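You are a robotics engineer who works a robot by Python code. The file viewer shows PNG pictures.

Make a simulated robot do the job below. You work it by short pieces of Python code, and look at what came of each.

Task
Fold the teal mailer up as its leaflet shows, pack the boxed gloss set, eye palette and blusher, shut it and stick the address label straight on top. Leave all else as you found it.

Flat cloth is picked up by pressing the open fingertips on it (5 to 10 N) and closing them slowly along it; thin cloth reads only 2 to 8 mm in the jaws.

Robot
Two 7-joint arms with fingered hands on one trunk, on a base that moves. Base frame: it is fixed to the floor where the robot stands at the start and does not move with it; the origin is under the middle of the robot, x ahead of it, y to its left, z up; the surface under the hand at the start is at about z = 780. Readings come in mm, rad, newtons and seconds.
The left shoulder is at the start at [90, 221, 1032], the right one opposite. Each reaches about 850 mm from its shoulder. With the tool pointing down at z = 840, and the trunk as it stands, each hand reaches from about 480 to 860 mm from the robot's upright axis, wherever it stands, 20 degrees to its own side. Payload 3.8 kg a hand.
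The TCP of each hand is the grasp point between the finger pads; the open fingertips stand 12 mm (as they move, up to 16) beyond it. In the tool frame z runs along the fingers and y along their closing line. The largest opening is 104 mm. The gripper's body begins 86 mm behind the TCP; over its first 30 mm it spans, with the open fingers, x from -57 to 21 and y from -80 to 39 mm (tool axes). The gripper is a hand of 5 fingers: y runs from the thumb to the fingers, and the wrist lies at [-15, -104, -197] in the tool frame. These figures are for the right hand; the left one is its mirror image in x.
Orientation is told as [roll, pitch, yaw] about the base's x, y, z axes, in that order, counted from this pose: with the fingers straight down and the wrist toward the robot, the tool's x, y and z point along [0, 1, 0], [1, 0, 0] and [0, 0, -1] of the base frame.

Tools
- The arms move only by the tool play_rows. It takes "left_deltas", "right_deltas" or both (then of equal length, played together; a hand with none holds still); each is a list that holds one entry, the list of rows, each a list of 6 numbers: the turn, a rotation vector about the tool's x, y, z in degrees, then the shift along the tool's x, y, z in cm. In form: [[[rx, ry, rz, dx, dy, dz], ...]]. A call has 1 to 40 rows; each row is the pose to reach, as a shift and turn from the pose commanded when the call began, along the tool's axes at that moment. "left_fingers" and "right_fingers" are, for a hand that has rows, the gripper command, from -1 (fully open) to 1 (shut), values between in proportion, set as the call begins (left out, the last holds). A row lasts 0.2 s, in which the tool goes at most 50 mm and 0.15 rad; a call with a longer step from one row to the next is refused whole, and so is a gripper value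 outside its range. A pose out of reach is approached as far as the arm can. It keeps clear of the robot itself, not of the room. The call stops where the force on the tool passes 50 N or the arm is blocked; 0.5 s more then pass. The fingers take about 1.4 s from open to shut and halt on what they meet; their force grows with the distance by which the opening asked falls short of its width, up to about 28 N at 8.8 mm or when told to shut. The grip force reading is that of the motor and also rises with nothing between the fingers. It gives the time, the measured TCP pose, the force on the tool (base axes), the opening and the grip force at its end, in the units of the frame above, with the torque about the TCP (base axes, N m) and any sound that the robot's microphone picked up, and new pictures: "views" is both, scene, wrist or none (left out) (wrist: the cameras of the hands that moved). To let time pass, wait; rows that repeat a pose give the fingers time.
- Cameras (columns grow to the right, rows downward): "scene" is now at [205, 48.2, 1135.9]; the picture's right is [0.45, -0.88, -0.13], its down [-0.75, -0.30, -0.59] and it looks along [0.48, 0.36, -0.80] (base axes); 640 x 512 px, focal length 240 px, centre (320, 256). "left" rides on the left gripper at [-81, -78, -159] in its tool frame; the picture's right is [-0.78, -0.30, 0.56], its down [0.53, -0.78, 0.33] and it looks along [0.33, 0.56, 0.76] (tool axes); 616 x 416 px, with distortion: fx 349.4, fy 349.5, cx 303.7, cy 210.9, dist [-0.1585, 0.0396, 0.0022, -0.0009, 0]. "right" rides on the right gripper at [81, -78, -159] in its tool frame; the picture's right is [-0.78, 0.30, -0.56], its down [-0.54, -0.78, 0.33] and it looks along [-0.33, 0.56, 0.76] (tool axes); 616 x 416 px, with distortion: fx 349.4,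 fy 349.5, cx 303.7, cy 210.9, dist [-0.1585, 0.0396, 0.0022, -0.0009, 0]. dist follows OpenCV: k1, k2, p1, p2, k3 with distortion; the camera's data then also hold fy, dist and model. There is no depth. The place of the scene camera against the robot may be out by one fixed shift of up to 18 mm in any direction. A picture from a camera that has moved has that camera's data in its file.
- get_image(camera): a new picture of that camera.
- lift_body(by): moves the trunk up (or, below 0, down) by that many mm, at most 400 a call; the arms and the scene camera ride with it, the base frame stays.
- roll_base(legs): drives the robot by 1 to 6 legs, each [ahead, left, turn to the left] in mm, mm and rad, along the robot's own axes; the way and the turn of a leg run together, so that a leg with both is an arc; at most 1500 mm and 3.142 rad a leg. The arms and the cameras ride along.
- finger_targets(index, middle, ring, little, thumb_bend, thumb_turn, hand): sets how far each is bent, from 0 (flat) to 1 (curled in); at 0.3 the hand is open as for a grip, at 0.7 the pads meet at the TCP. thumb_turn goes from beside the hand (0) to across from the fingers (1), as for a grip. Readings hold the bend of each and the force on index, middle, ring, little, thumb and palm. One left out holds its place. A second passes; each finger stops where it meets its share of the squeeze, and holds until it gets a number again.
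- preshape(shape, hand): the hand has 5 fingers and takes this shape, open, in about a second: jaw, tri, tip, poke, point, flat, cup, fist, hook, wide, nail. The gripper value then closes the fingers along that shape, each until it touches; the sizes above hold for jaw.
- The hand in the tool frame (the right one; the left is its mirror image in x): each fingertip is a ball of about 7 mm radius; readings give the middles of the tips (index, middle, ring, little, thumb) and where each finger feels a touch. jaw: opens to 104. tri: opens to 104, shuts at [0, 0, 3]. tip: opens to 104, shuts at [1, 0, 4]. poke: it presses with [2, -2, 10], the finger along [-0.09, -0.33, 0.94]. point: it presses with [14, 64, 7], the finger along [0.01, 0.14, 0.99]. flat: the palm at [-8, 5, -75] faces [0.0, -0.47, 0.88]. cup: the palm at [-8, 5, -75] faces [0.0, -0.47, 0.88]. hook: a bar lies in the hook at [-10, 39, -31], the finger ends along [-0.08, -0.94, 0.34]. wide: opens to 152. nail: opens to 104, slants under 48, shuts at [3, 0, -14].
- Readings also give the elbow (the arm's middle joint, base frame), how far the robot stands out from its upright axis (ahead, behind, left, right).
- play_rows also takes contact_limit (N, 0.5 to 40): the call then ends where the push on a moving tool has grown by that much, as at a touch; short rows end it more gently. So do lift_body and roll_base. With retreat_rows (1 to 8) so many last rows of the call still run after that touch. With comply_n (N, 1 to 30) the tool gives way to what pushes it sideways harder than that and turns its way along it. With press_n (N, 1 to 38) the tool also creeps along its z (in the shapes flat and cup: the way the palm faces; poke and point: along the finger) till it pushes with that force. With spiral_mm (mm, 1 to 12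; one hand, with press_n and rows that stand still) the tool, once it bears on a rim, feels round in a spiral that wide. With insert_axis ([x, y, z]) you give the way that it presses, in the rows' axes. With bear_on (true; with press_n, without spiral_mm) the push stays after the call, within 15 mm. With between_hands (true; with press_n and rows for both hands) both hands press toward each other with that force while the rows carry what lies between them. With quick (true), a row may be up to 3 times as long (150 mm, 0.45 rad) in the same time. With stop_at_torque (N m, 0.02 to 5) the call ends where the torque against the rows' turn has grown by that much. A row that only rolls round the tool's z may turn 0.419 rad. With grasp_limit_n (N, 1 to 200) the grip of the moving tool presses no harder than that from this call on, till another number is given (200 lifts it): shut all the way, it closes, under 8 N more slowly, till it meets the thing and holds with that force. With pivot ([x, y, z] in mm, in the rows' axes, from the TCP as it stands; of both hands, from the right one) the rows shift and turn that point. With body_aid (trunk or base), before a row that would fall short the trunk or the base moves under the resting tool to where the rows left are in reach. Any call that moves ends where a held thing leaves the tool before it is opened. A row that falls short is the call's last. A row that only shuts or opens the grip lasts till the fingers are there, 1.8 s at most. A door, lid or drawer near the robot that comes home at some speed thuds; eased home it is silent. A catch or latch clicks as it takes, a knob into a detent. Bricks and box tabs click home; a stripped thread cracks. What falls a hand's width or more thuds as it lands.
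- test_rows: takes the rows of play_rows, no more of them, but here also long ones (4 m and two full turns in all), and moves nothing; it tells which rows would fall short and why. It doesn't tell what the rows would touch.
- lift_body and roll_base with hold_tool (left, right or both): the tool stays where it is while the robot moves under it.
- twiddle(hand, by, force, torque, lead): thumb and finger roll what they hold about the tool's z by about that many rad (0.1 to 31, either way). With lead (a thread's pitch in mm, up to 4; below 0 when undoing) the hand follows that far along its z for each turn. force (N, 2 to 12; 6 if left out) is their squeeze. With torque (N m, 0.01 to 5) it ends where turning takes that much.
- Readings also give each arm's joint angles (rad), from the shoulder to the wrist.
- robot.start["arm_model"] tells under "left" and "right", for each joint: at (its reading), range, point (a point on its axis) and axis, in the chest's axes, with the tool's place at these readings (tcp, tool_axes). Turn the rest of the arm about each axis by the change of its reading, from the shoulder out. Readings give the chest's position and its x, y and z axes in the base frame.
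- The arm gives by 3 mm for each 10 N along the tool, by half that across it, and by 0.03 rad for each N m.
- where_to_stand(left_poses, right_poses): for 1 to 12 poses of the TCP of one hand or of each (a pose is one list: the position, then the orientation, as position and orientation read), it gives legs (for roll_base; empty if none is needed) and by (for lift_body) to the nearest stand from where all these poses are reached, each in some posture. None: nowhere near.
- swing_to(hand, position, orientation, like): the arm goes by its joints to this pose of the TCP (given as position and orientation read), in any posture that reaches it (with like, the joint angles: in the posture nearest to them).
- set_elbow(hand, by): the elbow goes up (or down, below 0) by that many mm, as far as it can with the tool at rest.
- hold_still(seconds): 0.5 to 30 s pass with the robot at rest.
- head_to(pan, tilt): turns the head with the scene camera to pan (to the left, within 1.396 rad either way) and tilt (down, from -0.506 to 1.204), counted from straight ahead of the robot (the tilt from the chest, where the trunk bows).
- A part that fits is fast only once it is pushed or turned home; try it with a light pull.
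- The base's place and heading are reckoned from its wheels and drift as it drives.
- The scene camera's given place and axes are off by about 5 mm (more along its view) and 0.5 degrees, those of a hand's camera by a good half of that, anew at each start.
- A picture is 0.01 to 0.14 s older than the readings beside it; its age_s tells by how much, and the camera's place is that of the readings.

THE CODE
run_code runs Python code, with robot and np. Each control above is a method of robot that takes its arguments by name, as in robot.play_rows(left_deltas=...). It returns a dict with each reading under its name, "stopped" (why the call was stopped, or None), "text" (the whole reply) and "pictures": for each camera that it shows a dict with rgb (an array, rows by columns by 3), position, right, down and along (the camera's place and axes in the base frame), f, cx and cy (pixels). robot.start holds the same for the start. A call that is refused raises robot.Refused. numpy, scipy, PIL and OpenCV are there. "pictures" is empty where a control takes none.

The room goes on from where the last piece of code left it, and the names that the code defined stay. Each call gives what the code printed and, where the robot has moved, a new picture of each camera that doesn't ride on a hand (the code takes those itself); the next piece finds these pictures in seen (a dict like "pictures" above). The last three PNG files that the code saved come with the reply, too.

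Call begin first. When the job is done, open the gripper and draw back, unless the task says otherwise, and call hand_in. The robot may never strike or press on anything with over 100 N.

Request:
begin()

```text
The code runs in /workdir/runs/start0.
clock: 0.0
left_position: [388.6, 467.4, 1062.3]
left_orientation: [-0.001, 0.0, -0.002]
left_wrist_force: [0.5, -0.2, -0.3]
left_ft_torque: [-0.06, 0.02, 0.0]
left_opening: 103.8
left_gripper_force: 0.0
left_shape: jaw
left_bend: [0.3, 0.3, 0.3, 0.3, 0.3, 0.97]
left_finger forces: [0.0, 0.0, 0.0, 0.0, 0.0, 0.0]
left_fingertips: [[-5.9, 57.4, 3.0], [11.0, 58.8, 4.2], [28.4, 59.3, -0.3], [42.8, 56.5, -19.5], [0.2, -59.1, 1.3]]
left_joint angles: [0.527, 1.264, 0.792, 1.955, 1.431, -2.011, 0.175]
left_elbow: [124.8, 504.9, 972.5]
right_position: [428.7, 36.3, 1045.1]
right_orientation: [-0.001, -0.001, 0.0]
right_wrist_force: [0.2, -0.5, -0.7]
right_ft_torque: [0.0, -0.02, 0.0]
right_opening: 103.8
right_gripper_force: 0.1
right_shape: jaw
right_bend: [0.3, 0.3, 0.3, 0.3, 0.3, 0.97]
right_finger forces: [0.0, 0.0, 0.0, 0.0, 0.1, 0.0]
right_fingertips: [[6.2, 58.4, 2.9], [-10.6, 59.3, 4.2], [-27.4, 59.1, -0.7], [-42.7, 56.4, -18.8], [0.0, -59.3, 2.0]]
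right_joint angles: [2.093, 0.286, -1.122, 1.953, -1.843, 2.0, -1.625]
right_elbow: [364.9, -276.4, 1114.5]
trunk travel left (down, up): [-125.0, 331.0]
robot x, y, heading: [5.8, -1.3, -0.001]
stands out: [505.0, 317.0, 568.0, 342.0]
chest position: [52.9, 1.3, 1043.9]
chest axes: [[0.9593, 0.0, -0.2825], [0.0, 1.0, -0.0001], [0.2825, 0.0001, 0.9593]]
head pan, tilt: [0.489, 0.681]
at 0 s; pictures: scene
```

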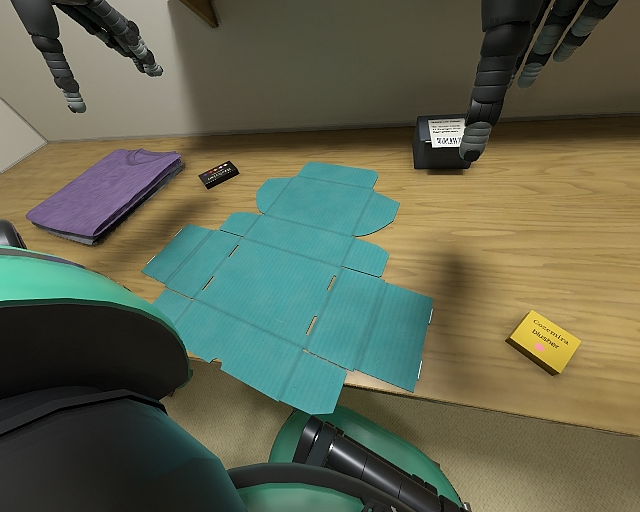

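```python
import numpy as np, cv2, os, json
from PIL import Image
print(robot.start.keys())
print(robot.start['text'])
print(robot.start['arm_model'])
def save(p,name,scale=1):
    im=Image.fromarray(np.asarray(p['rgb']).astype(np.uint8))
    if scale!=1: im=im.resize((int(im.width*scale),int(im.height*scale)),Image.LANCZOS)
    im.save(name)
for c in ['scene','left','right']:
    r=robot.get_image(camera=c)
    p=r['pictures'][c]
    print(c,{k:v for k,v in p.items() if k!='rgb'})
    save(p,c+'.png',2)
```

```text
dict_keys(['stopped', 'text', 'clock', 'left_position', 'left_orientation', 'left_wrist_force', 'left_ft_torque', 'left_opening', 'left_gripper_force', 'left_shape', 'left_bend', 'left_finger forces', 'left_fingertips', 'left_joint angles', 'left_elbow', 'right_position', 'right_orientation', 'right_wrist_force', 'right_ft_torque', 'right_opening', 'right_gripper_force', 'right_shape', 'right_bend', 'right_finger forces', 'right_fingertips', 'right_joint angles', 'right_elbow', 'trunk travel left (down, up)', 'robot x, y, heading', 'stands out', 'chest position', 'chest axes', 'head pan, tilt', 'pictures', 'arm_model'])
clock: 0.0
left_position: [388.6, 467.4, 1062.3]
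left_orientation: [-0.001, 0.0, -0.002]
left_wrist_force: [0.5, -0.2, -0.3]
left_ft_torque: [-0.06, 0.02, 0.0]
left_opening: 103.8
left_gripper_force: 0.0
left_shape: jaw
left_bend: [0.3, 0.3, 0.3, 0.3, 0.3, 0.97]
left_finger forces: [0.0, 0.0, 0.0, 0.0, 0.0, 0.0]
left_fingertips: [[-5.9, 57.4, 3.0], [11.0, 58.8, 4.2], [28.4, 59.3, -0.3], [42.8, 56.5, -19.5], [0.2, -59.1, 1.3]]
left_joint angles: [0.527, 1.264, 0.792, 1.955, 1.431, -2.011, 0.175]
left_elbow: [124.8, 504.9, 972.5]
right_position: [428.7, 36.3, 1045.1]
right_orientation: [-0.001, -0.001, 0.0]
right_wrist_force: [0.2, -0.5, -0.7]
right_ft_torque: [0.0, -0.02, 0.0]
right_opening: 103.8
right_gripper_force: 0.1
right_shape: jaw
right_bend: [0.3, 0.3, 0.3, 0.3, 0.3, 0.97]
right_finger forces: [0.0, 0.0, 0.0, 0.0, 0.1, 0.0]
right_fingertips: [[6.2, 58.4, 2.9], [-10.6, 59.3, 4.2], [-27.4, 59.1, -0.7], [-42.7, 56.4, -18.8], [0.0, -59.3, 2.0]]
right_joint angles: [2.093, 0.286, -1.122, 1.953, -1.843, 2.0, -1.625]
right_elbow: [364.9, -276.4, 1114.5]
trunk travel left (down, up): [-125.0, 331.0]
robot x, y, heading: [5.8, -1.3, -0.001]
stands out: [505.0, 317.0, 568.0, 342.0]
chest position: [52.9, 1.3, 1043.9]
chest axes: [[0.9593, 0.0, -0.2825], [0.0, 1.0, -0.0001], [0.2825, 0.0001, 0.9593]]
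head pan, tilt: [0.489, 0.681]
{'left': {'at': [0.52726, 1.26414, 0.79168, 1.95407, 1.43082, -2.0101, 0.17453], 'range': [[-1.15192, 2.96706], [-0.40143, 2.56563], [-2.56563, 2.56563], [0.03491, 2.51327], [-2.86234, 2.86234], [-2.00713, 2.00713], [-3.00197, 3.00197]], 'point': [[39.6, 151.9, 0.2], [39.6, 221.0, 0.2], [53.0, 304.5, -22.6], [91.9, 505.7, -48.1], [118.8, 517.7, 56.9], [161.1, 482.6, 273.0], [205.3, 482.5, 240.2]], 'axis': [[0.0, -1.0, -0.0001], [0.864, 0.0, 0.5035], [-0.152, -0.9534, 0.2607], [0.9521, -0.212, -0.2205], [-0.1894, 0.1575, -0.9692], [-0.105, -0.9846, -0.1395], [-0.8031, 0.0012, 0.5959]], 'slides': [False, False, False, False, False, False, False], 'tcp': [317.0, 467.4, 113.3], 'tool_axes': [[0.0015, 1.0, 0.0], [0.9592, -0.0014, 0.2827], [0.2827, -0.0004, -0.9592]]}, 'right': {'at': [2.09248, 0.28676, -1.12312, 1.95372, -1.84289, 2.00067, -1.6242], 'range': [[-1.15192, 2.96706], [-0.40143, 2.56563], [-2.56563, 2.56563], [0.03491, 2.51327], [-2.86234, 2.86234], [-2.00713, 2.00713], [-3.00197, 3.00197]], 'point': [[39.7, -152.2, 0.2], [39.7, -221.2, 0.2], [112.5, -246.0, 42.0], [282.6, -278.3, 154.6], [273.4, -181.2, 203.5], [205.2, 21.2, 267.6], [249.4, 21.2, 234.8]], 'axis': [[0.0, -1.0, -0.0001], [0.4985, 0.0001, -0.8669], [0.8315, -0.2829, 0.4781], [-0.5555, -0.4153, 0.7204], [-0.3058, 0.9077, 0.2875], [-0.5955, 0.0533, -0.8016], [0.8028, 0.0001, -0.5963]], 'slides': [False, False, False, False, False, False, False], 'tcp': [361.1, 36.2, 107.9], 'tool_axes': [[-0.0001, 1.0, 0.0], [0.9593, 0.0001, 0.2822], [0.2822, 0.0001, -0.9593]]}}
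scene {'position': array([ 205. ,   48.2, 1135.9]), 'right': array([ 0.4498, -0.8833, -0.1323]), 'down': array([-0.7527, -0.2951, -0.5885]), 'along': array([ 0.4808,  0.3643, -0.7976]), 'f': 239.9, 'cx': 320.0, 'cy': 256.0, 'age_s': 0.031}
left {'position': array([ 312.1,  387.2, 1222.6]), 'right': array([-0.2958, -0.776 , -0.5571]), 'down': array([-0.7762,  0.5352, -0.3333]), 'along': array([ 0.5568,  0.3339, -0.7606]), 'f': 349.4, 'cx': 303.7, 'cy': 210.9, 'fy': 349.5, 'dist': array([-0.1585,  0.0396,  0.0022, -0.0009,  0.    ]), 'model': 'radial', 'age_s': 0.016}
right {'position': array([ 350.7,  117.9, 1203.7]), 'right': array([ 0.2956, -0.7761,  0.5572]), 'down': array([-0.7768, -0.5347, -0.3326]), 'along': array([ 0.556 , -0.3345, -0.7609]), 'f': 349.4, 'cx': 303.7, 'cy': 210.9, 'fy': 349.5, 'dist': array([-0.1585,  0.0396,  0.0022, -0.0009,  0.    ]), 'model': 'radial', 'age_s': 0.024}
at 0 s; pictures: scene.png, left.png, right.png
```

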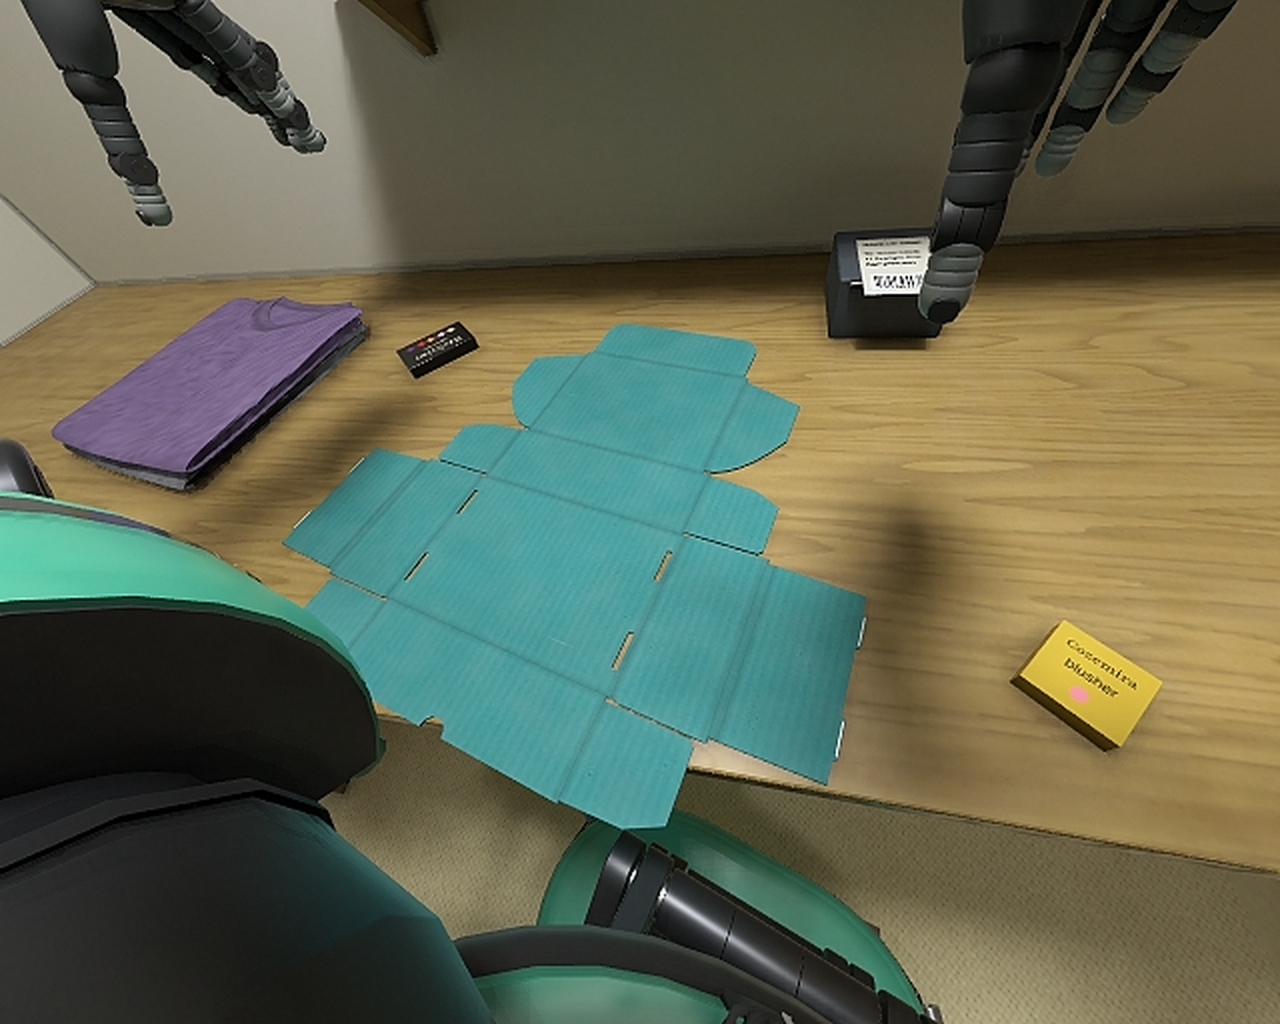

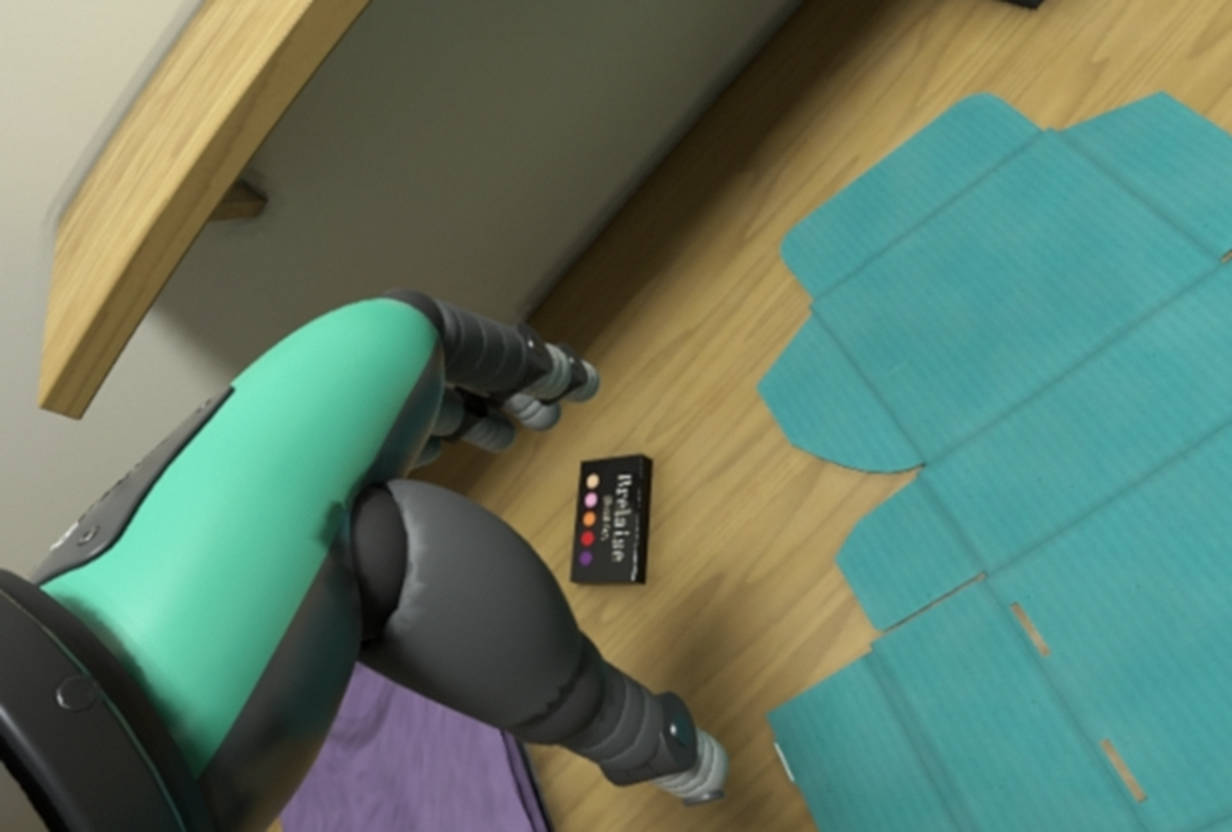

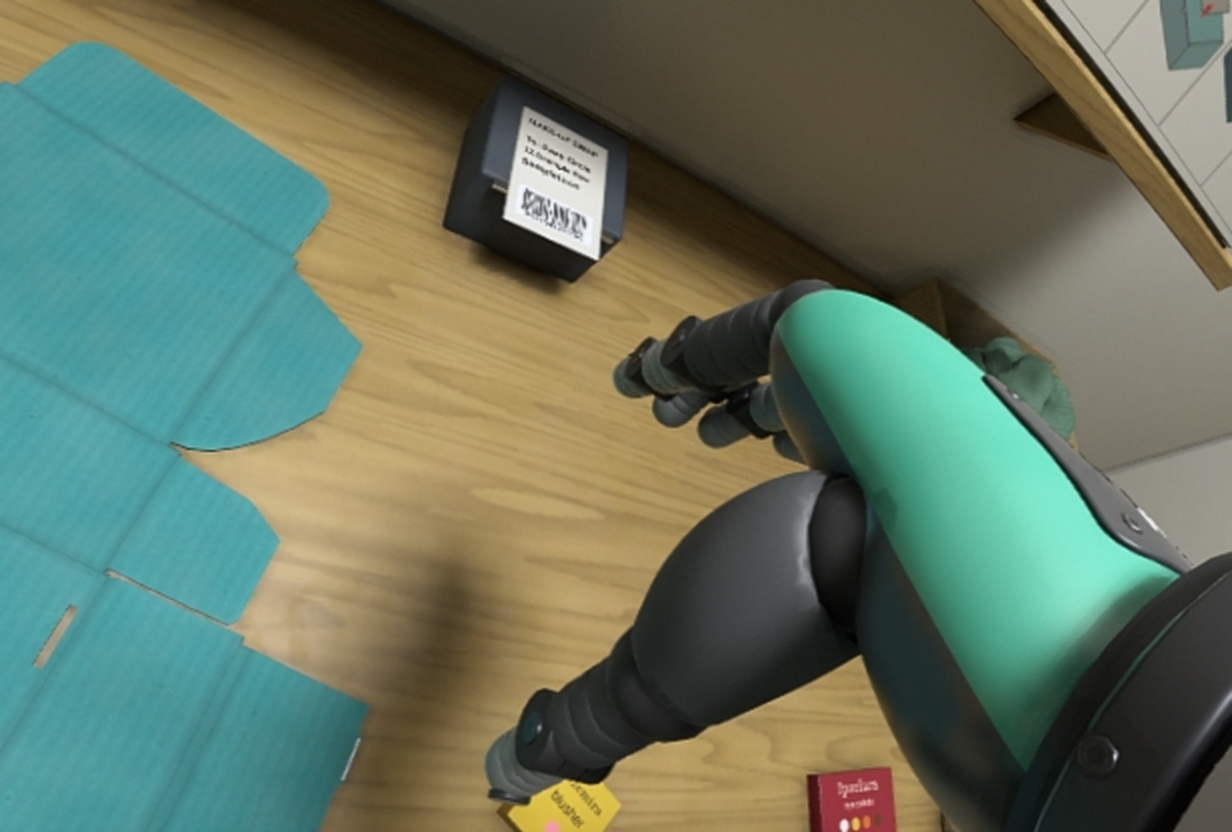

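```python
import time
P={}
for i,(pan,tilt) in enumerate([(0,-0.2),(-0.6,0.55),(0.9,0.3)]):
    r=robot.head_to(pan=pan,tilt=tilt)
    p=r['pictures']['scene']; P['h%d'%i]=p
    print({k:v for k,v in p.items() if k!='rgb'})
    save(p,'h%d.png'%i,2)
```

```text
{'position': array([2.4590e+02, 3.0000e-01, 1.2254e+03]), 'right': array([ 9.e-04, -1.e+00, -1.e-04]), 'down': array([-8.680e-02,  1.000e-04, -9.962e-01]), 'along': array([ 0.9962,  0.001 , -0.0868]), 'f': 239.9, 'cx': 320.0, 'cy': 256.0, 'age_s': 0.029}
{'position': array([ 207.9,  -60.8, 1149.6]), 'right': array([-0.5408, -0.8259,  0.1594]), 'down': array([-0.6544,  0.294 , -0.6966]), 'along': array([ 0.5285, -0.481 , -0.6995]), 'f': 239.9, 'cx': 320.0, 'cy': 256.0, 'age_s': 0.036}
{'position': array([ 197.9,   89.5, 1181.5]), 'right': array([ 0.752 , -0.6209, -0.2214]), 'down': array([-0.4457, -0.2315, -0.8648]), 'along': array([ 0.4857,  0.749 , -0.4508]), 'f': 239.9, 'cx': 320.0, 'cy': 256.0, 'age_s': 0.045}
at 5 s; pictures: scene, h0.png, h1.png, h2.png
```

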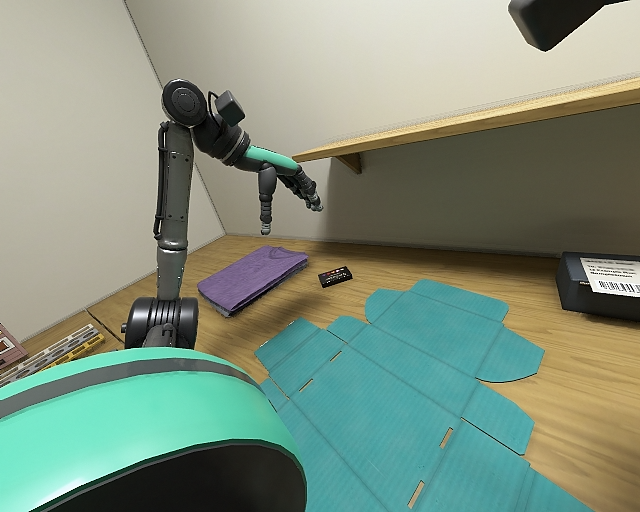

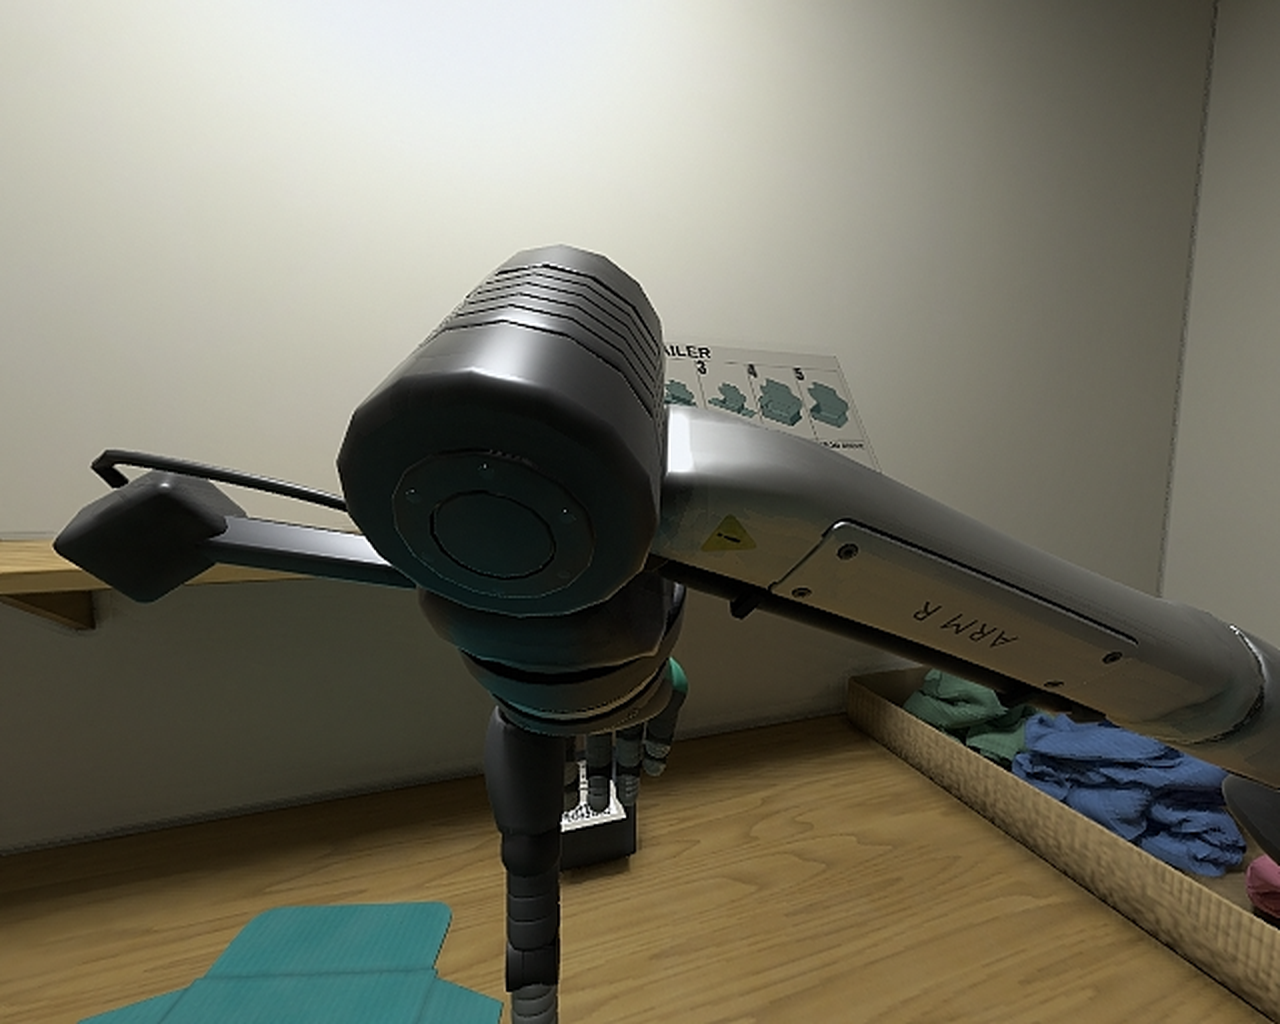

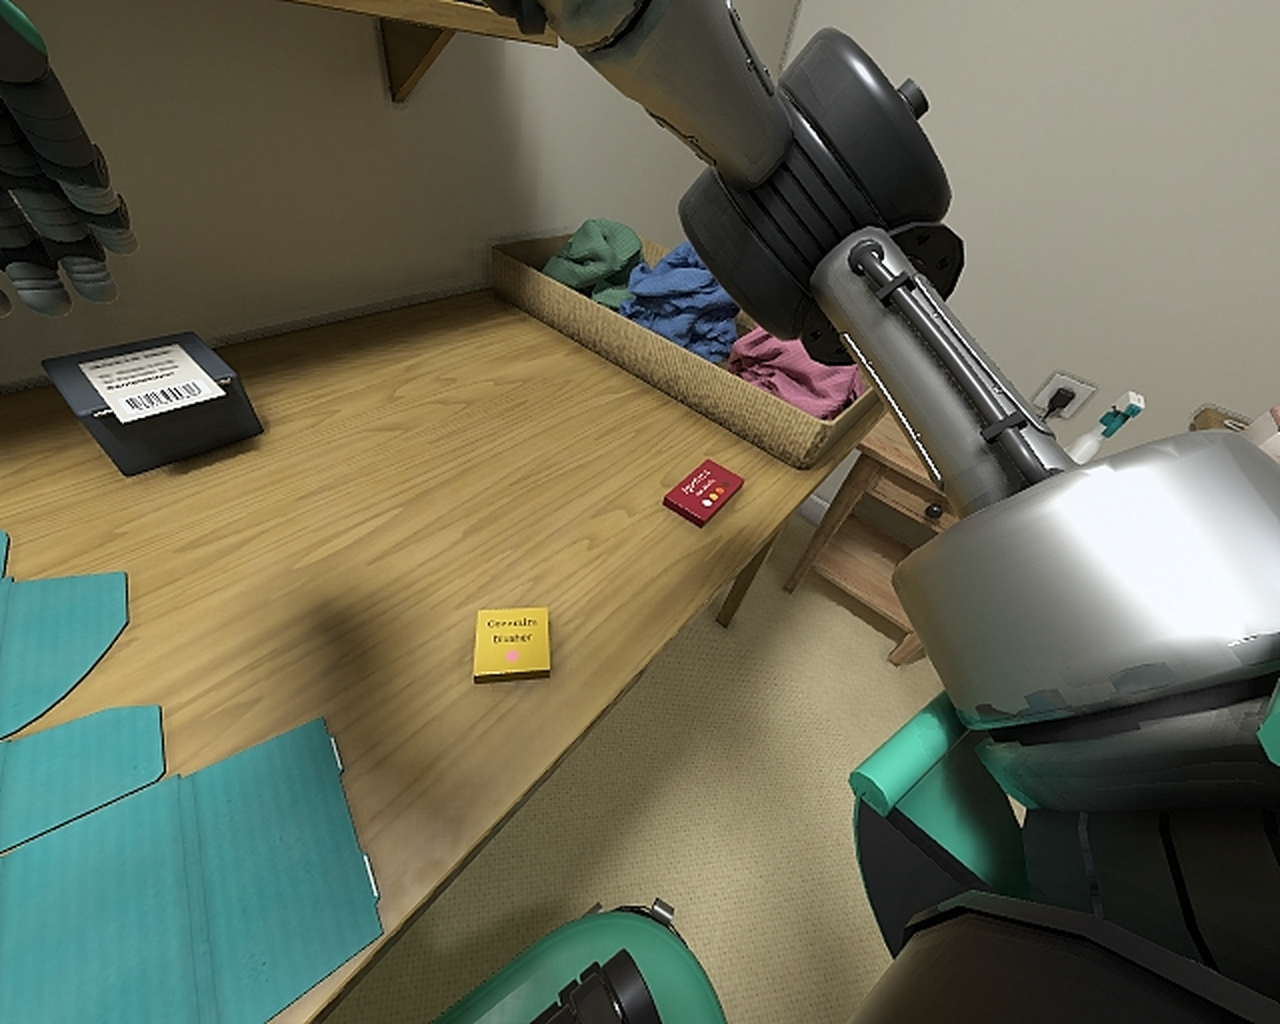

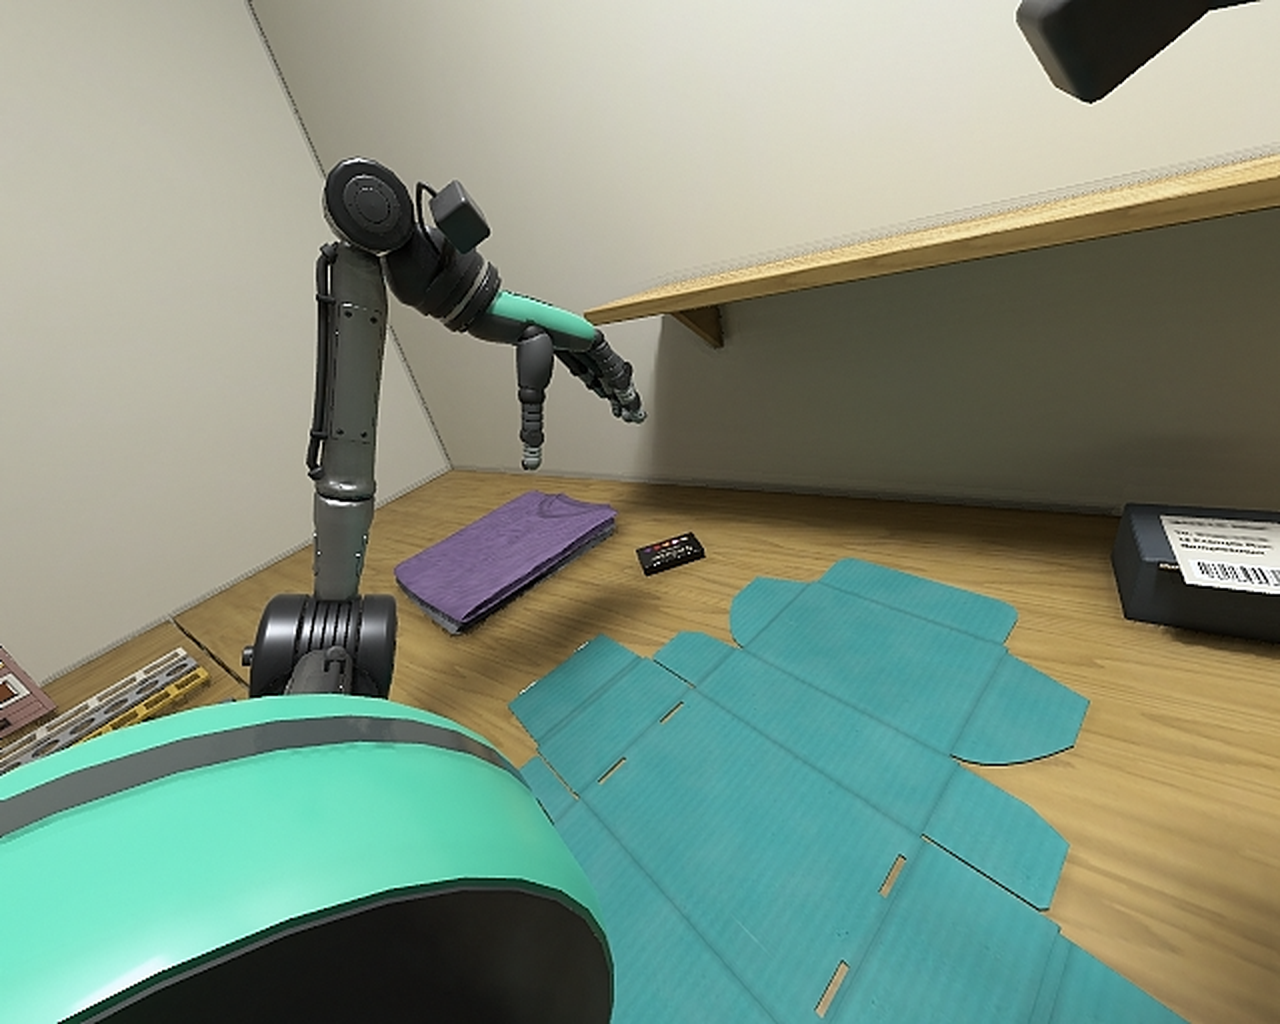

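```python
lib = r'''
import numpy as np, cv2, time
from PIL import Image, ImageDraw
from scipy.spatial.transform import Rotation as Rot, Slerp
np.set_printoptions(precision=1,suppress=True,linewidth=160)
R0=np.array([[0,1,0],[1,0,0],[0,0,-1.]]).T
def A(*a): return np.array(a,float)
def rpy2R(o): return Rot.from_euler('xyz',o).as_matrix()@R0
def R2rpy(R): return Rot.from_matrix(R@R0.T).as_euler('xyz')
def Rx(d): return Rot.from_euler('x',d,degrees=True).as_matrix()
def Ry(d): return Rot.from_euler('y',d,degrees=True).as_matrix()
def Rz(d): return Rot.from_euler('z',d,degrees=True).as_matrix()
def Rax(ax,d):
    ax=np.array(ax,float); return Rot.from_rotvec(ax/np.linalg.norm(ax)*np.radians(d)).as_matrix()
def unit(v):
    v=np.array(v,float); return v/np.linalg.norm(v)
def save(p,name,scale=1,crop=None):
    im=Image.fromarray(np.asarray(p['rgb'] if isinstance(p,dict) else p).astype(np.uint8))
    if crop is not None: im=im.crop(crop)
    if scale!=1: im=im.resize((int(im.width*scale),int(im.height*scale)),Image.LANCZOS)
    im.save(name)
def Kmat(p): return np.array([[p['f'],0,p['cx']],[0,p.get('fy',p['f']),p['cy']],[0,0,1.]])
def Rcam(p):
    M=np.array([p['right'],p['down'],p['along']],float).T
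    u,s,vt=np.linalg.svd(M); return u@vt
def ray(p,uv):
    uv=np.array(uv,float).reshape(-1,1,2)
    d=p.get('dist',None)
    if d is None: d=np.zeros(5)
    n=cv2.undistortPointsIter(uv,Kmat(p),np.array(d,float),None,None,(cv2.TERM_CRITERIA_COUNT|cv2.TERM_CRITERIA_EPS,50,1e-9)).reshape(-1,2)
    v=np.c_[n,np.ones(len(n))]@Rcam(p).T
    return v/np.linalg.norm(v,axis=1,keepdims=True)
def onz(p,uv,z):
    v=ray(p,uv); o=np.array(p['position'],float)
    X=o+v*((z-o[2])/v[:,2])[:,None]
    return X[0] if np.ndim(uv)==1 else X
def onplane(p,uv,p0,n):
    v=ray(p,uv); o=np.array(p['position'],float); n=np.array(n,float)
    X=o+v*(((np.array(p0)-o)@n)/(v@n))[:,None]
    return X[0] if np.ndim(uv)==1 else X
def proj(p,X):
    X=np.array(X,float); one=X.ndim==1; X=X.reshape(-1,3)
    c=(X-np.array(p['position']))@Rcam(p)
    n=c[:,:2]/np.maximum(c[:,2:3],1e-6)
    d=p.get('dist',None)
    if d is not None:
        k1,k2,p1,p2,k3=d; x,y=n.T; r2=np.minimum(x*x+y*y,4)
        f=1+k1*r2+k2*r2*r2
        n=np.c_[x*f+2*p1*x*y+p2*(r2+2*x*x),y*f+p1*(r2+2*y*y)+2*p2*x*y]
    uv=n*[p['f'],p.get('fy',p['f'])]+[p['cx'],p['cy']]
    uv[c[:,2]<1]=-1e4
    return uv[0] if one else uv
def tri(obs):
    M=np.zeros((3,3)); b=np.zeros(3); L=[]
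    for p,uv in obs:
        v=ray(p,uv)[0]; o=np.array(p['position'],float); Q=np.eye(3)-np.outer(v,v); M+=Q; b+=Q@o; L.append((Q,o))
    X=np.linalg.solve(M,b)
    return X,np.array([np.linalg.norm(Q@(X-o)) for Q,o in L])
def ortho(p,z,x0,x1,y0,y1,s=2,grid=50):
    # top view: up = +x, left = +y
    xs=x1-(np.arange(int((x1-x0)*s))+.5)/s; ys=y1-(np.arange(int((y1-y0)*s))+.5)/s
    X,Y=np.meshgrid(xs,ys,indexing='ij')
    uv=proj(p,np.c_[X.ravel(),Y.ravel(),np.full(X.size,z)]).astype(np.float32)
    im=cv2.remap(np.ascontiguousarray(p['rgb']).astype(np.uint8),uv[:,0].reshape(X.shape),uv[:,1].reshape(X.shape),cv2.INTER_CUBIC)
    if grid:
        ov=im.copy()
        for x in range(int(np.ceil(x0/grid)*grid),int(x1),grid):
            r=int((x1-x)*s); cv2.line(ov,(0,r),(im.shape[1],r),(255,255,255),1); cv2.putText(im,str(x),(2,r-2),0,.45,(255,0,0),1); cv2.putText(ov,str(x),(2,r-2),0,.45,(255,0,0),1)
        for y in range(int(np.ceil(y0/grid)*grid),int(y1),grid):
            c=int((y1-y)*s); cv2.line(ov,(c,0),(c,im.shape[0]),(255,255,255),1); cv2.putText(im,str(y),(c+2,12),0,.45,(255,0,0),1); cv2.putText(ov,str(y),(c+2,12),0,.45,(255,0,0),1)
        im=cv2.addWeighted(im,.7,ov,.3,0)
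    return im
'''
open('lib1.py','w').write(lib); exec(lib)
P['s0']=robot.start['pictures']['scene']
for c in ['left','right']:
    P[c+'0']=robot.get_image(camera=c)['pictures'][c]
save(ortho(P['s0'],780,150,950,-400,700,1.2),'o1.png')
save(ortho(P['left0'],780,150,950,-400,700,1.2),'o2.png')
save(ortho(P['right0'],780,150,950,-400,700,1.2),'o3.png')
```

```text
at 5 s; pictures: o1.png, o2.png, o3.png
```

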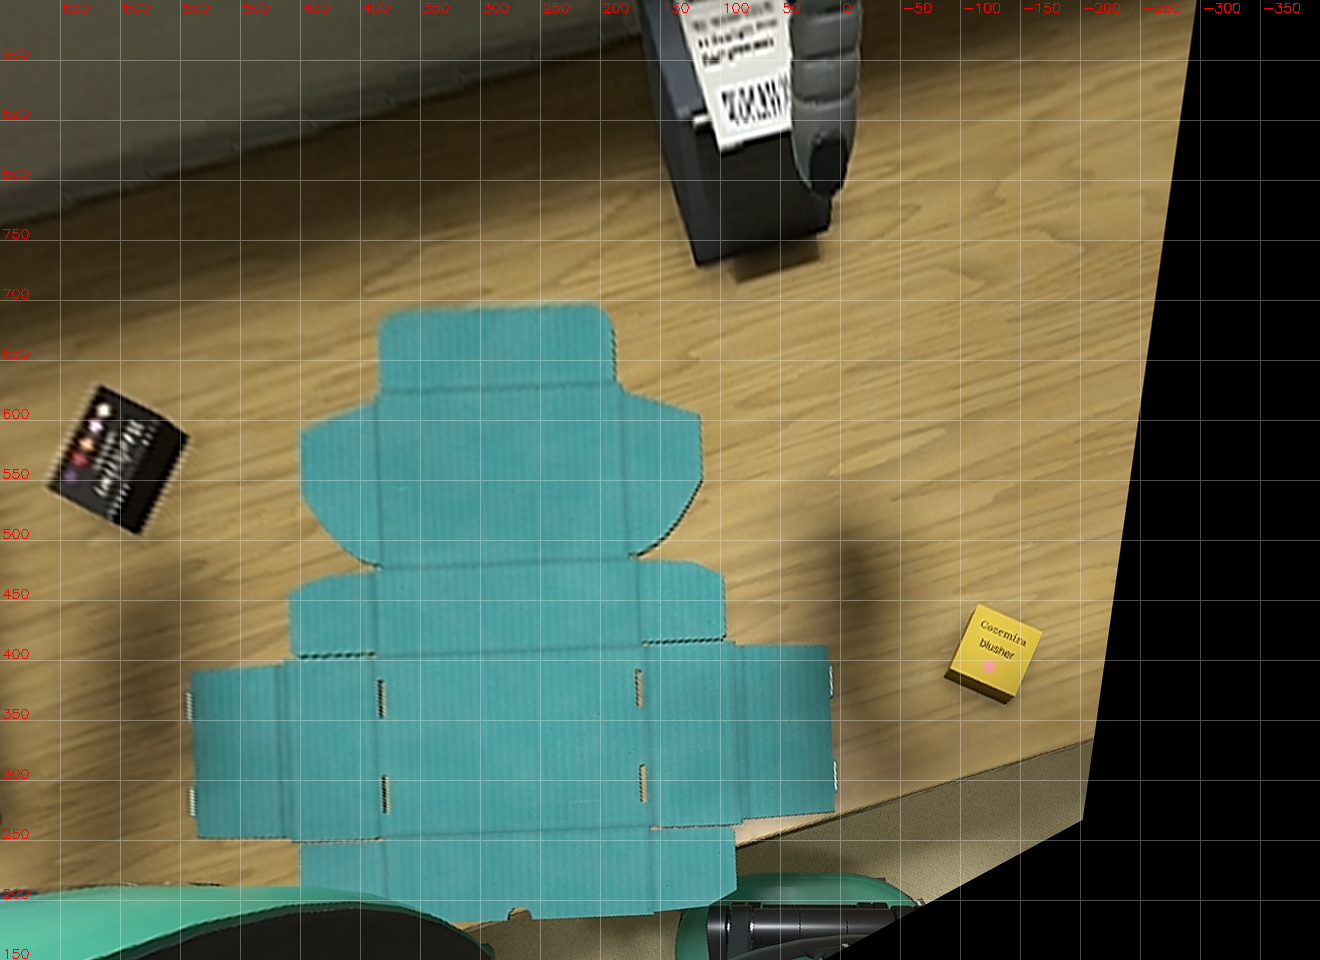

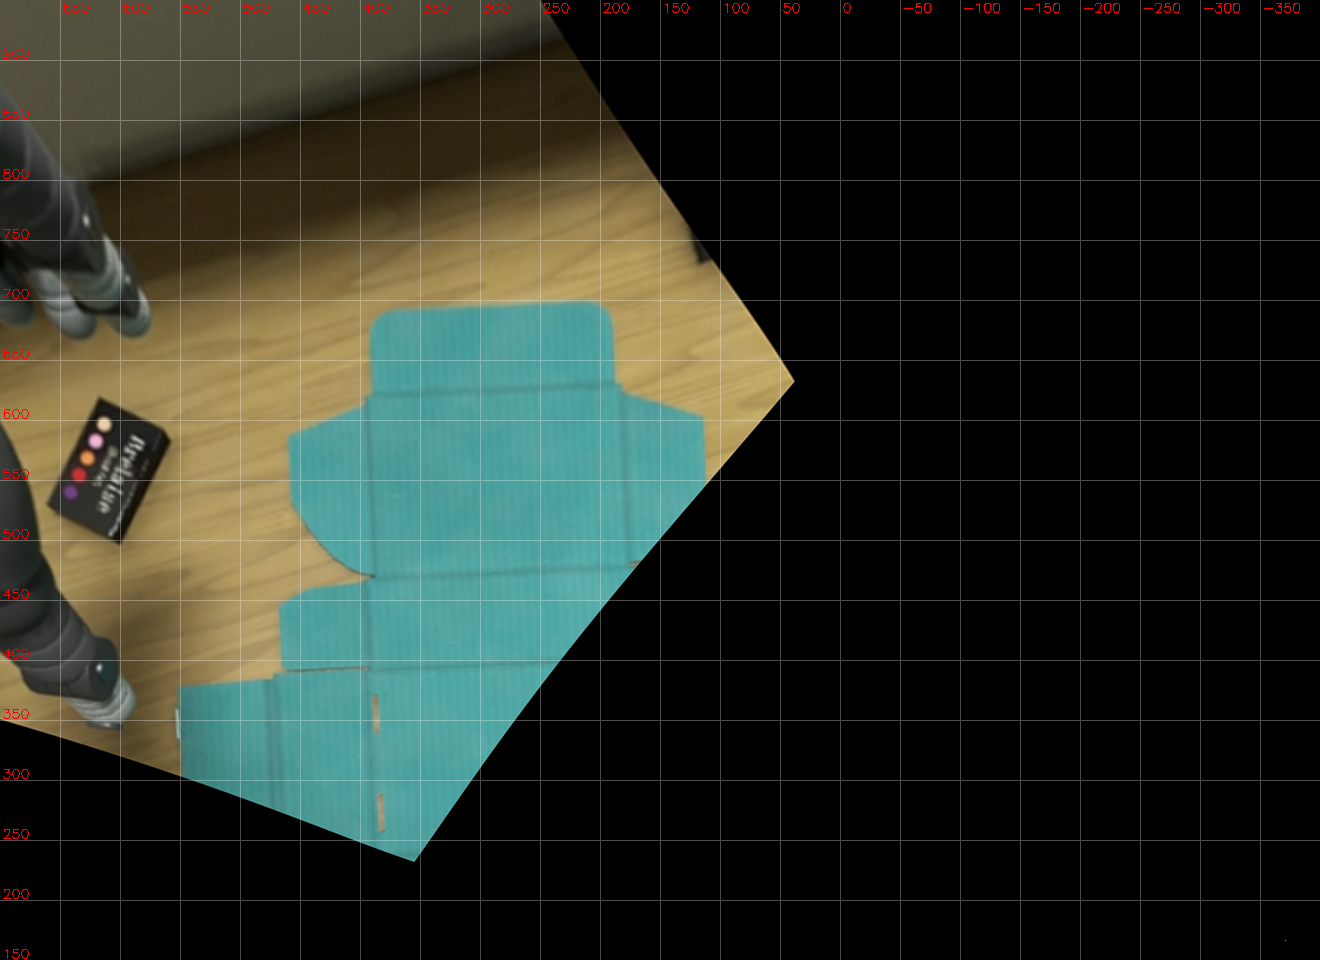

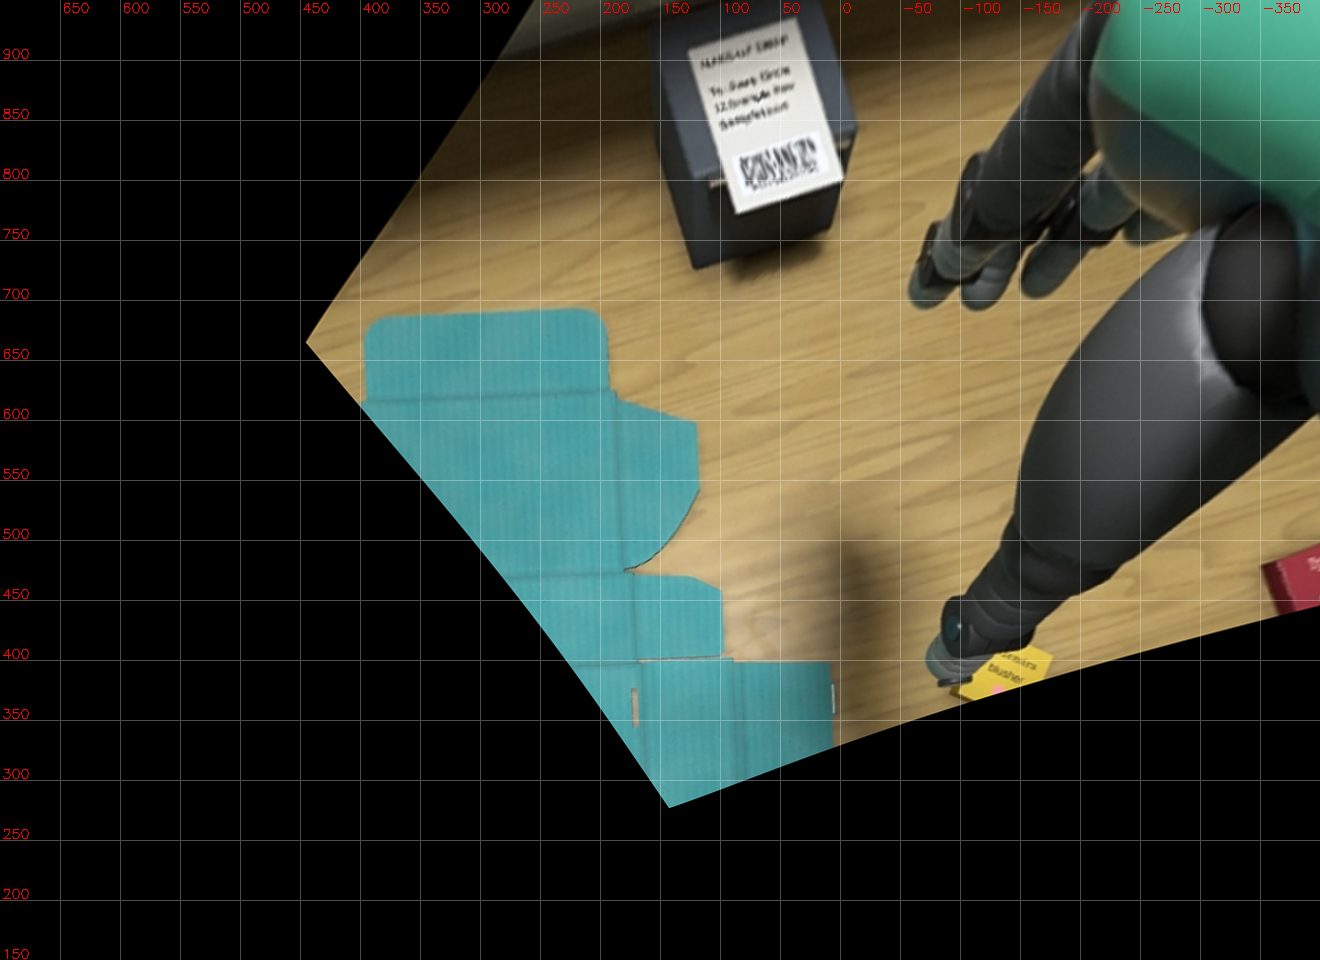

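```python
lib2 = r'''
S={}   # latest readings
CMD={}
LOG=[]
def upd(r):
    for k,v in r.items():
        if k not in('pictures','text'): S[k]=v
    S['text']=r.get('text'); S['stopped']=r.get('stopped')
    return r
def pose(h): return np.array(S[h+'_position'],float), rpy2R(S[h+'_orientation'])
def sync(h=None):
    for k in ([h] if h else ['left','right']): CMD[k]=pose(k)
def tips(h):
    p,R=pose(h); return p+np.array(S[h+'_fingertips'])@R.T
def st(hs=('left','right')):
    if isinstance(hs,str): hs=[hs]
    for h in hs:
        print(h[0].upper(),'p',np.array(S[h+'_position']),'rpy',np.degrees(S[h+'_orientation']),'F',np.array(S[h+'_wrist_force']),'op',S.get(h+'_opening'),'ff',S.get(h+'_finger forces'),'q',np.round(S[h+'_joint angles'],2).tolist(),'elb',np.array(S[h+'_elbow']))
    if S.get('stopped'): print('STOPPED:',S['stopped'])
def interp(p0,Ra,p1,Rb,n):
    rv=Rot.from_matrix(Ra.T@Rb).as_rotvec()
    return [(p0+(p1-p0)*t,Ra@Rot.from_rotvec(rv*t).as_matrix()) for t in np.arange(1,n+1)/n]
def nsteps(p0,Ra,p1,Rb,v,w):
    return max(1,int(np.ceil(max(np.linalg.norm(p1-p0)/v,Rot.from_matrix(Ra.T@Rb).magnitude()/w)-1e-9)))
def torows(base,poses):
    p0,Ra=base
    return [[[float(x) for x in np.r_[np.degrees(Rot.from_matrix(Ra.T@R).as_rotvec()),Ra.T@(np.array(p,float)-p0)/10]] for p,R in poses]]
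def densify(way,v=35,w=0.12,start=None):
    # way: dict hand-> list of (p,R), equal length
    hs=list(way); out={h:[] for h in hs}; cur={h:(start or CMD)[h] for h in hs}
    for i in range(len(way[hs[0]])):
        tg={h:(np.array(way[h][i][0],float) if way[h][i][0] is not None else cur[h][0], way[h][i][1] if way[h][i][1] is not None else cur[h][1]) for h in hs}
        n=max(nsteps(*cur[h],*tg[h],v,w) for h in hs)
        for h in hs: out[h]+=interp(*cur[h],*tg[h],n); cur[h]=tg[h]
    return out
def notes(r):
    t=r.get('text','')
    keys=set(r.keys())
    ex=[l for l in t.split('\n') if l.split(':')[0] not in keys or l.split(':')[0] not in BASEKEYS]
    ex=[l for l in ex if l.strip() and not l.startswith('at ')]
    if ex: print('  >>',' | '.join(ex)[:900])
BASEKEYS=set(robot.start.keys())
def play(way,v=35,w=0.12,fingers=None,quiet=False,**kw):
    d=densify(way,v,w); hs=list(d); n=len(d[hs[0]]); r=None
    for i in range(0,n,40):
        a={h+'_deltas':torows(CMD[h],d[h][i:i+40]) for h in hs}
        if fingers and i==0:
            for h,f in fingers.items(): a[h+'_fingers']=float(f)
        r=upd(robot.play_rows(**a,**kw)); LOG.append(r.get('text'))
        if not quiet: notes(r)
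        bad=False
        for h in hs:
            tgt=d[h][i:i+40][-1]; p,R=pose(h)
            e=np.linalg.norm(p-tgt[0]); er=Rot.from_matrix(R.T@tgt[1]).magnitude()
            F=np.linalg.norm(S[h+'_wrist_force'])
            if r.get('stopped') or 'press_n' in kw or 'comply_n' in kw or e>3+0.4*F or er>0.03+0.01*F:
                CMD[h]=(p,R)
                if not r.get('stopped') and 'press_n' not in kw and 'comply_n' not in kw: print('  !! %s off by %.1f mm %.3f rad'%(h,e,er)); bad=True
            elif F<1.8 and e>1.2: CMD[h]=(p,tgt[1] if er<0.012 else R)
            else: CMD[h]=tgt
        if r.get('stopped') or bad:
            break
    return r
def go(h,p=None,R=None,f=None,**kw):
    return play({h:[(p,R)]},fingers=None if f is None else {h:f},**kw)
def rel(h,d,**kw): return go(h,CMD[h][0]+np.array(d,float),None,**kw)
def test(way,v=45,w=0.14):
    a={h+'_deltas':torows(CMD[h],[(np.array(p,float),R) for p,R in way[h]]) for h in way}
    r=robot.test_rows(**a); return r.get('text')
def swing(h,p,R,like=None):
    kw={} if like is None else {'like':[float(x) for x in like]}
    r=upd(robot.swing_to(hand=h,position=[float(x) for x in p],orientation=[float(x) for x in R2rpy(R)],**kw)); sync(h); notes(r); return r
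def pic(c,name=None,scale=2):
    p=robot.get_image(camera=c)['pictures'][c]
    if name: save(p,name+'.png',scale); P[name]=p
    return p
def head(pan,tilt,name=None,scale=2):
    r=upd(robot.head_to(pan=pan,tilt=tilt)); p=r['pictures']['scene']
    if name: save(p,name+'.png',scale); P[name]=p
    return p
def shape(h,s):
    r=upd(robot.preshape(shape=s,hand=h)); notes(r); return r
def fing(h,**kw):
    r=upd(robot.finger_targets(hand=h,**kw)); notes(r); return r
def hold(t=0.5):
    r=upd(robot.hold_still(seconds=t)); notes(r); return r
CAMT={'left':(A(-81,-78,-159),np.array([[-0.78,-0.30,0.56],[0.53,-0.78,0.33],[0.33,0.56,0.76]]).T),
      'right':(A(81,-78,-159),np.array([[-0.78,0.30,-0.56],[-0.54,-0.78,0.33],[-0.33,0.56,0.76]]).T)}
'''
open('lib2.py','w').write(lib2); exec(lib2)
upd(robot.hold_still(seconds=0.5)); sync(); st()
print(S['text'])
# leaflet corner estimate
print(ray(P['h0'],[418,178]))
Rt=Ry(-55)@R0
print(test({'right':[(A(560,-60,1230),Rt)]}))
```

```text
L p [ 388.5  467.3 1062.3] rpy [-0.1  0.  -0.1] F [ 0.2  0.1 -0.1] op 103.8 ff [0.1, 0.0, 0.0, 0.0, 0.1, 0.0] q [0.53, 1.26, 0.79, 1.96, 1.43, -2.01, 0.18] elb [124.8 504.9 972.5]
R p [ 428.7   36.3 1045.1] rpy [-0.1 -0.1  0. ] F [ 0.1 -0.7  0.5] op 103.8 ff [0.0, 0.0, 0.1, 0.0, 0.0, 0.0] q [2.09, 0.29, -1.12, 1.95, -1.84, 2.0, -1.62] elb [ 364.9 -276.4 1114.5]
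clock: 5.6
left_position: [388.5, 467.3, 1062.3]
left_orientation: [-0.001, 0.0, -0.002]
left_wrist_force: [0.2, 0.1, -0.1]
left_mean force: [-0.2, 0.14, 0.0]
left_ft_torque: [-0.04, -0.01, 0.0]
left_opening: 103.8
left_gripper_force: 0.0
left_shape: jaw
left_bend: [0.3, 0.3, 0.3, 0.3, 0.3, 0.97]
left_finger forces: [0.1, 0.0, 0.0, 0.0, 0.1, 0.0]
left_fingertips: [[-5.9, 57.4, 3.0], [11.0, 58.8, 4.2], [28.4, 59.3, -0.3], [42.8, 56.5, -19.5], [0.2, -59.1, 1.3]]
left_joint angles: [0.527, 1.264, 0.792, 1.955, 1.431, -2.011, 0.175]
left_elbow: [124.8, 504.9, 972.5]
right_position: [428.7, 36.3, 1045.1]
right_orientation: [-0.001, -0.001, 0.0]
right_wrist_force: [0.1, -0.7, 0.5]
right_mean force: [-0.03, 0.2, 0.24]
right_ft_torque: [0.01, 0.03, -0.02]
right_opening: 103.8
right_gripper_force: 0.0
right_shape: jaw
right_bend: [0.3, 0.3, 0.3, 0.3, 0.3, 0.97]
right_finger forces: [0.0, 0.0, 0.1, 0.0, 0.0, 0.0]
right_fingertips: [[6.2, 58.4, 2.9], [-10.6, 59.3, 4.2], [-27.4, 59.1, -0.7], [-42.7, 56.4, -18.8], [0.0, -59.3, 2.0]]
right_joint angles: [2.093, 0.286, -1.122, 1.953, -1.843, 2.0, -1.625]
right_elbow: [364.9, -276.4, 1114.5]
trunk travel left (down, up): [-125.0, 331.0]
robot x, y, heading: [5.8, -1.3, -0.001]
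stands out: [505.0, 317.0, 568.0, 342.0]
chest position: [52.9, 1.3, 1043.9]
chest axes: [[0.9593, 0.0, -0.2825], [0.0, 1.0, -0.0001], [0.2825, 0.0001, 0.9593]]
head pan, tilt: [0.901, 0.3]
[[ 0.9 -0.4  0.2]]
every row is in reach
right fingertips at the last pose, as now bent (base frame): [[596.0, -54.0, 1275.0], [598.0, -71.0, 1275.0], [594.0, -88.0, 1278.0], [578.0, -103.0, 1287.0], [528.0, -60.0, 1180.0]]
at 6 s; pictures: scene
```

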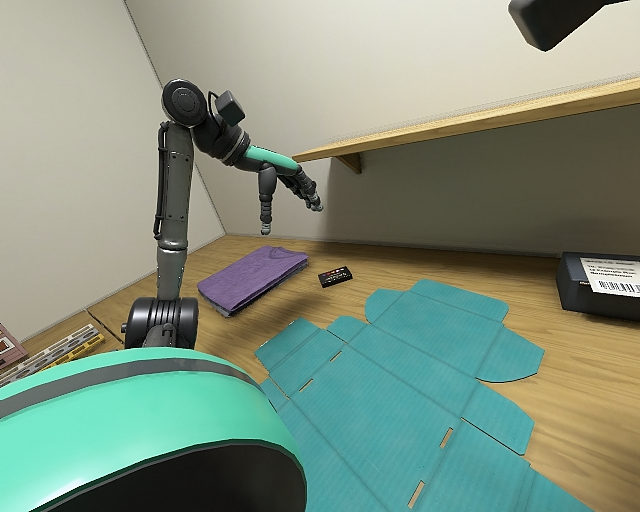

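```python
print(tri([(P['left0'],[20,202.5]),(P['h2'],[293,157])]))
print(tri([(P['right0'],[612,144]),(P['h1'],[278,23])]))
go('right',A(620,-60,1330),Ry(-50)@R0); st('right')
p=pic('right','leaf',2.5)
```

```text
(array([ 635.8,  775.6, 1128.9]), array([1.3, 1.3]))
(array([ 877. , -393.1, 1131.6]), array([9.2, 9.2]))
  >> right joints allow a turn about the tool's z of: [1.571, -0.698]
R p [ 618.9  -60.4 1329.7] rpy [  0.3 -49.7  -0.1] F [0.1 0.2 1. ] op 103.9 ff [0.1, 0.0, 0.0, 0.0, 0.1, 0.0] q [2.52, 0.5, -1.35, 1.54, -2.3, 1.34, -2.1] elb [ 295.8 -333.1 1206.6]
at 8 s; pictures: scene, leaf.png
```

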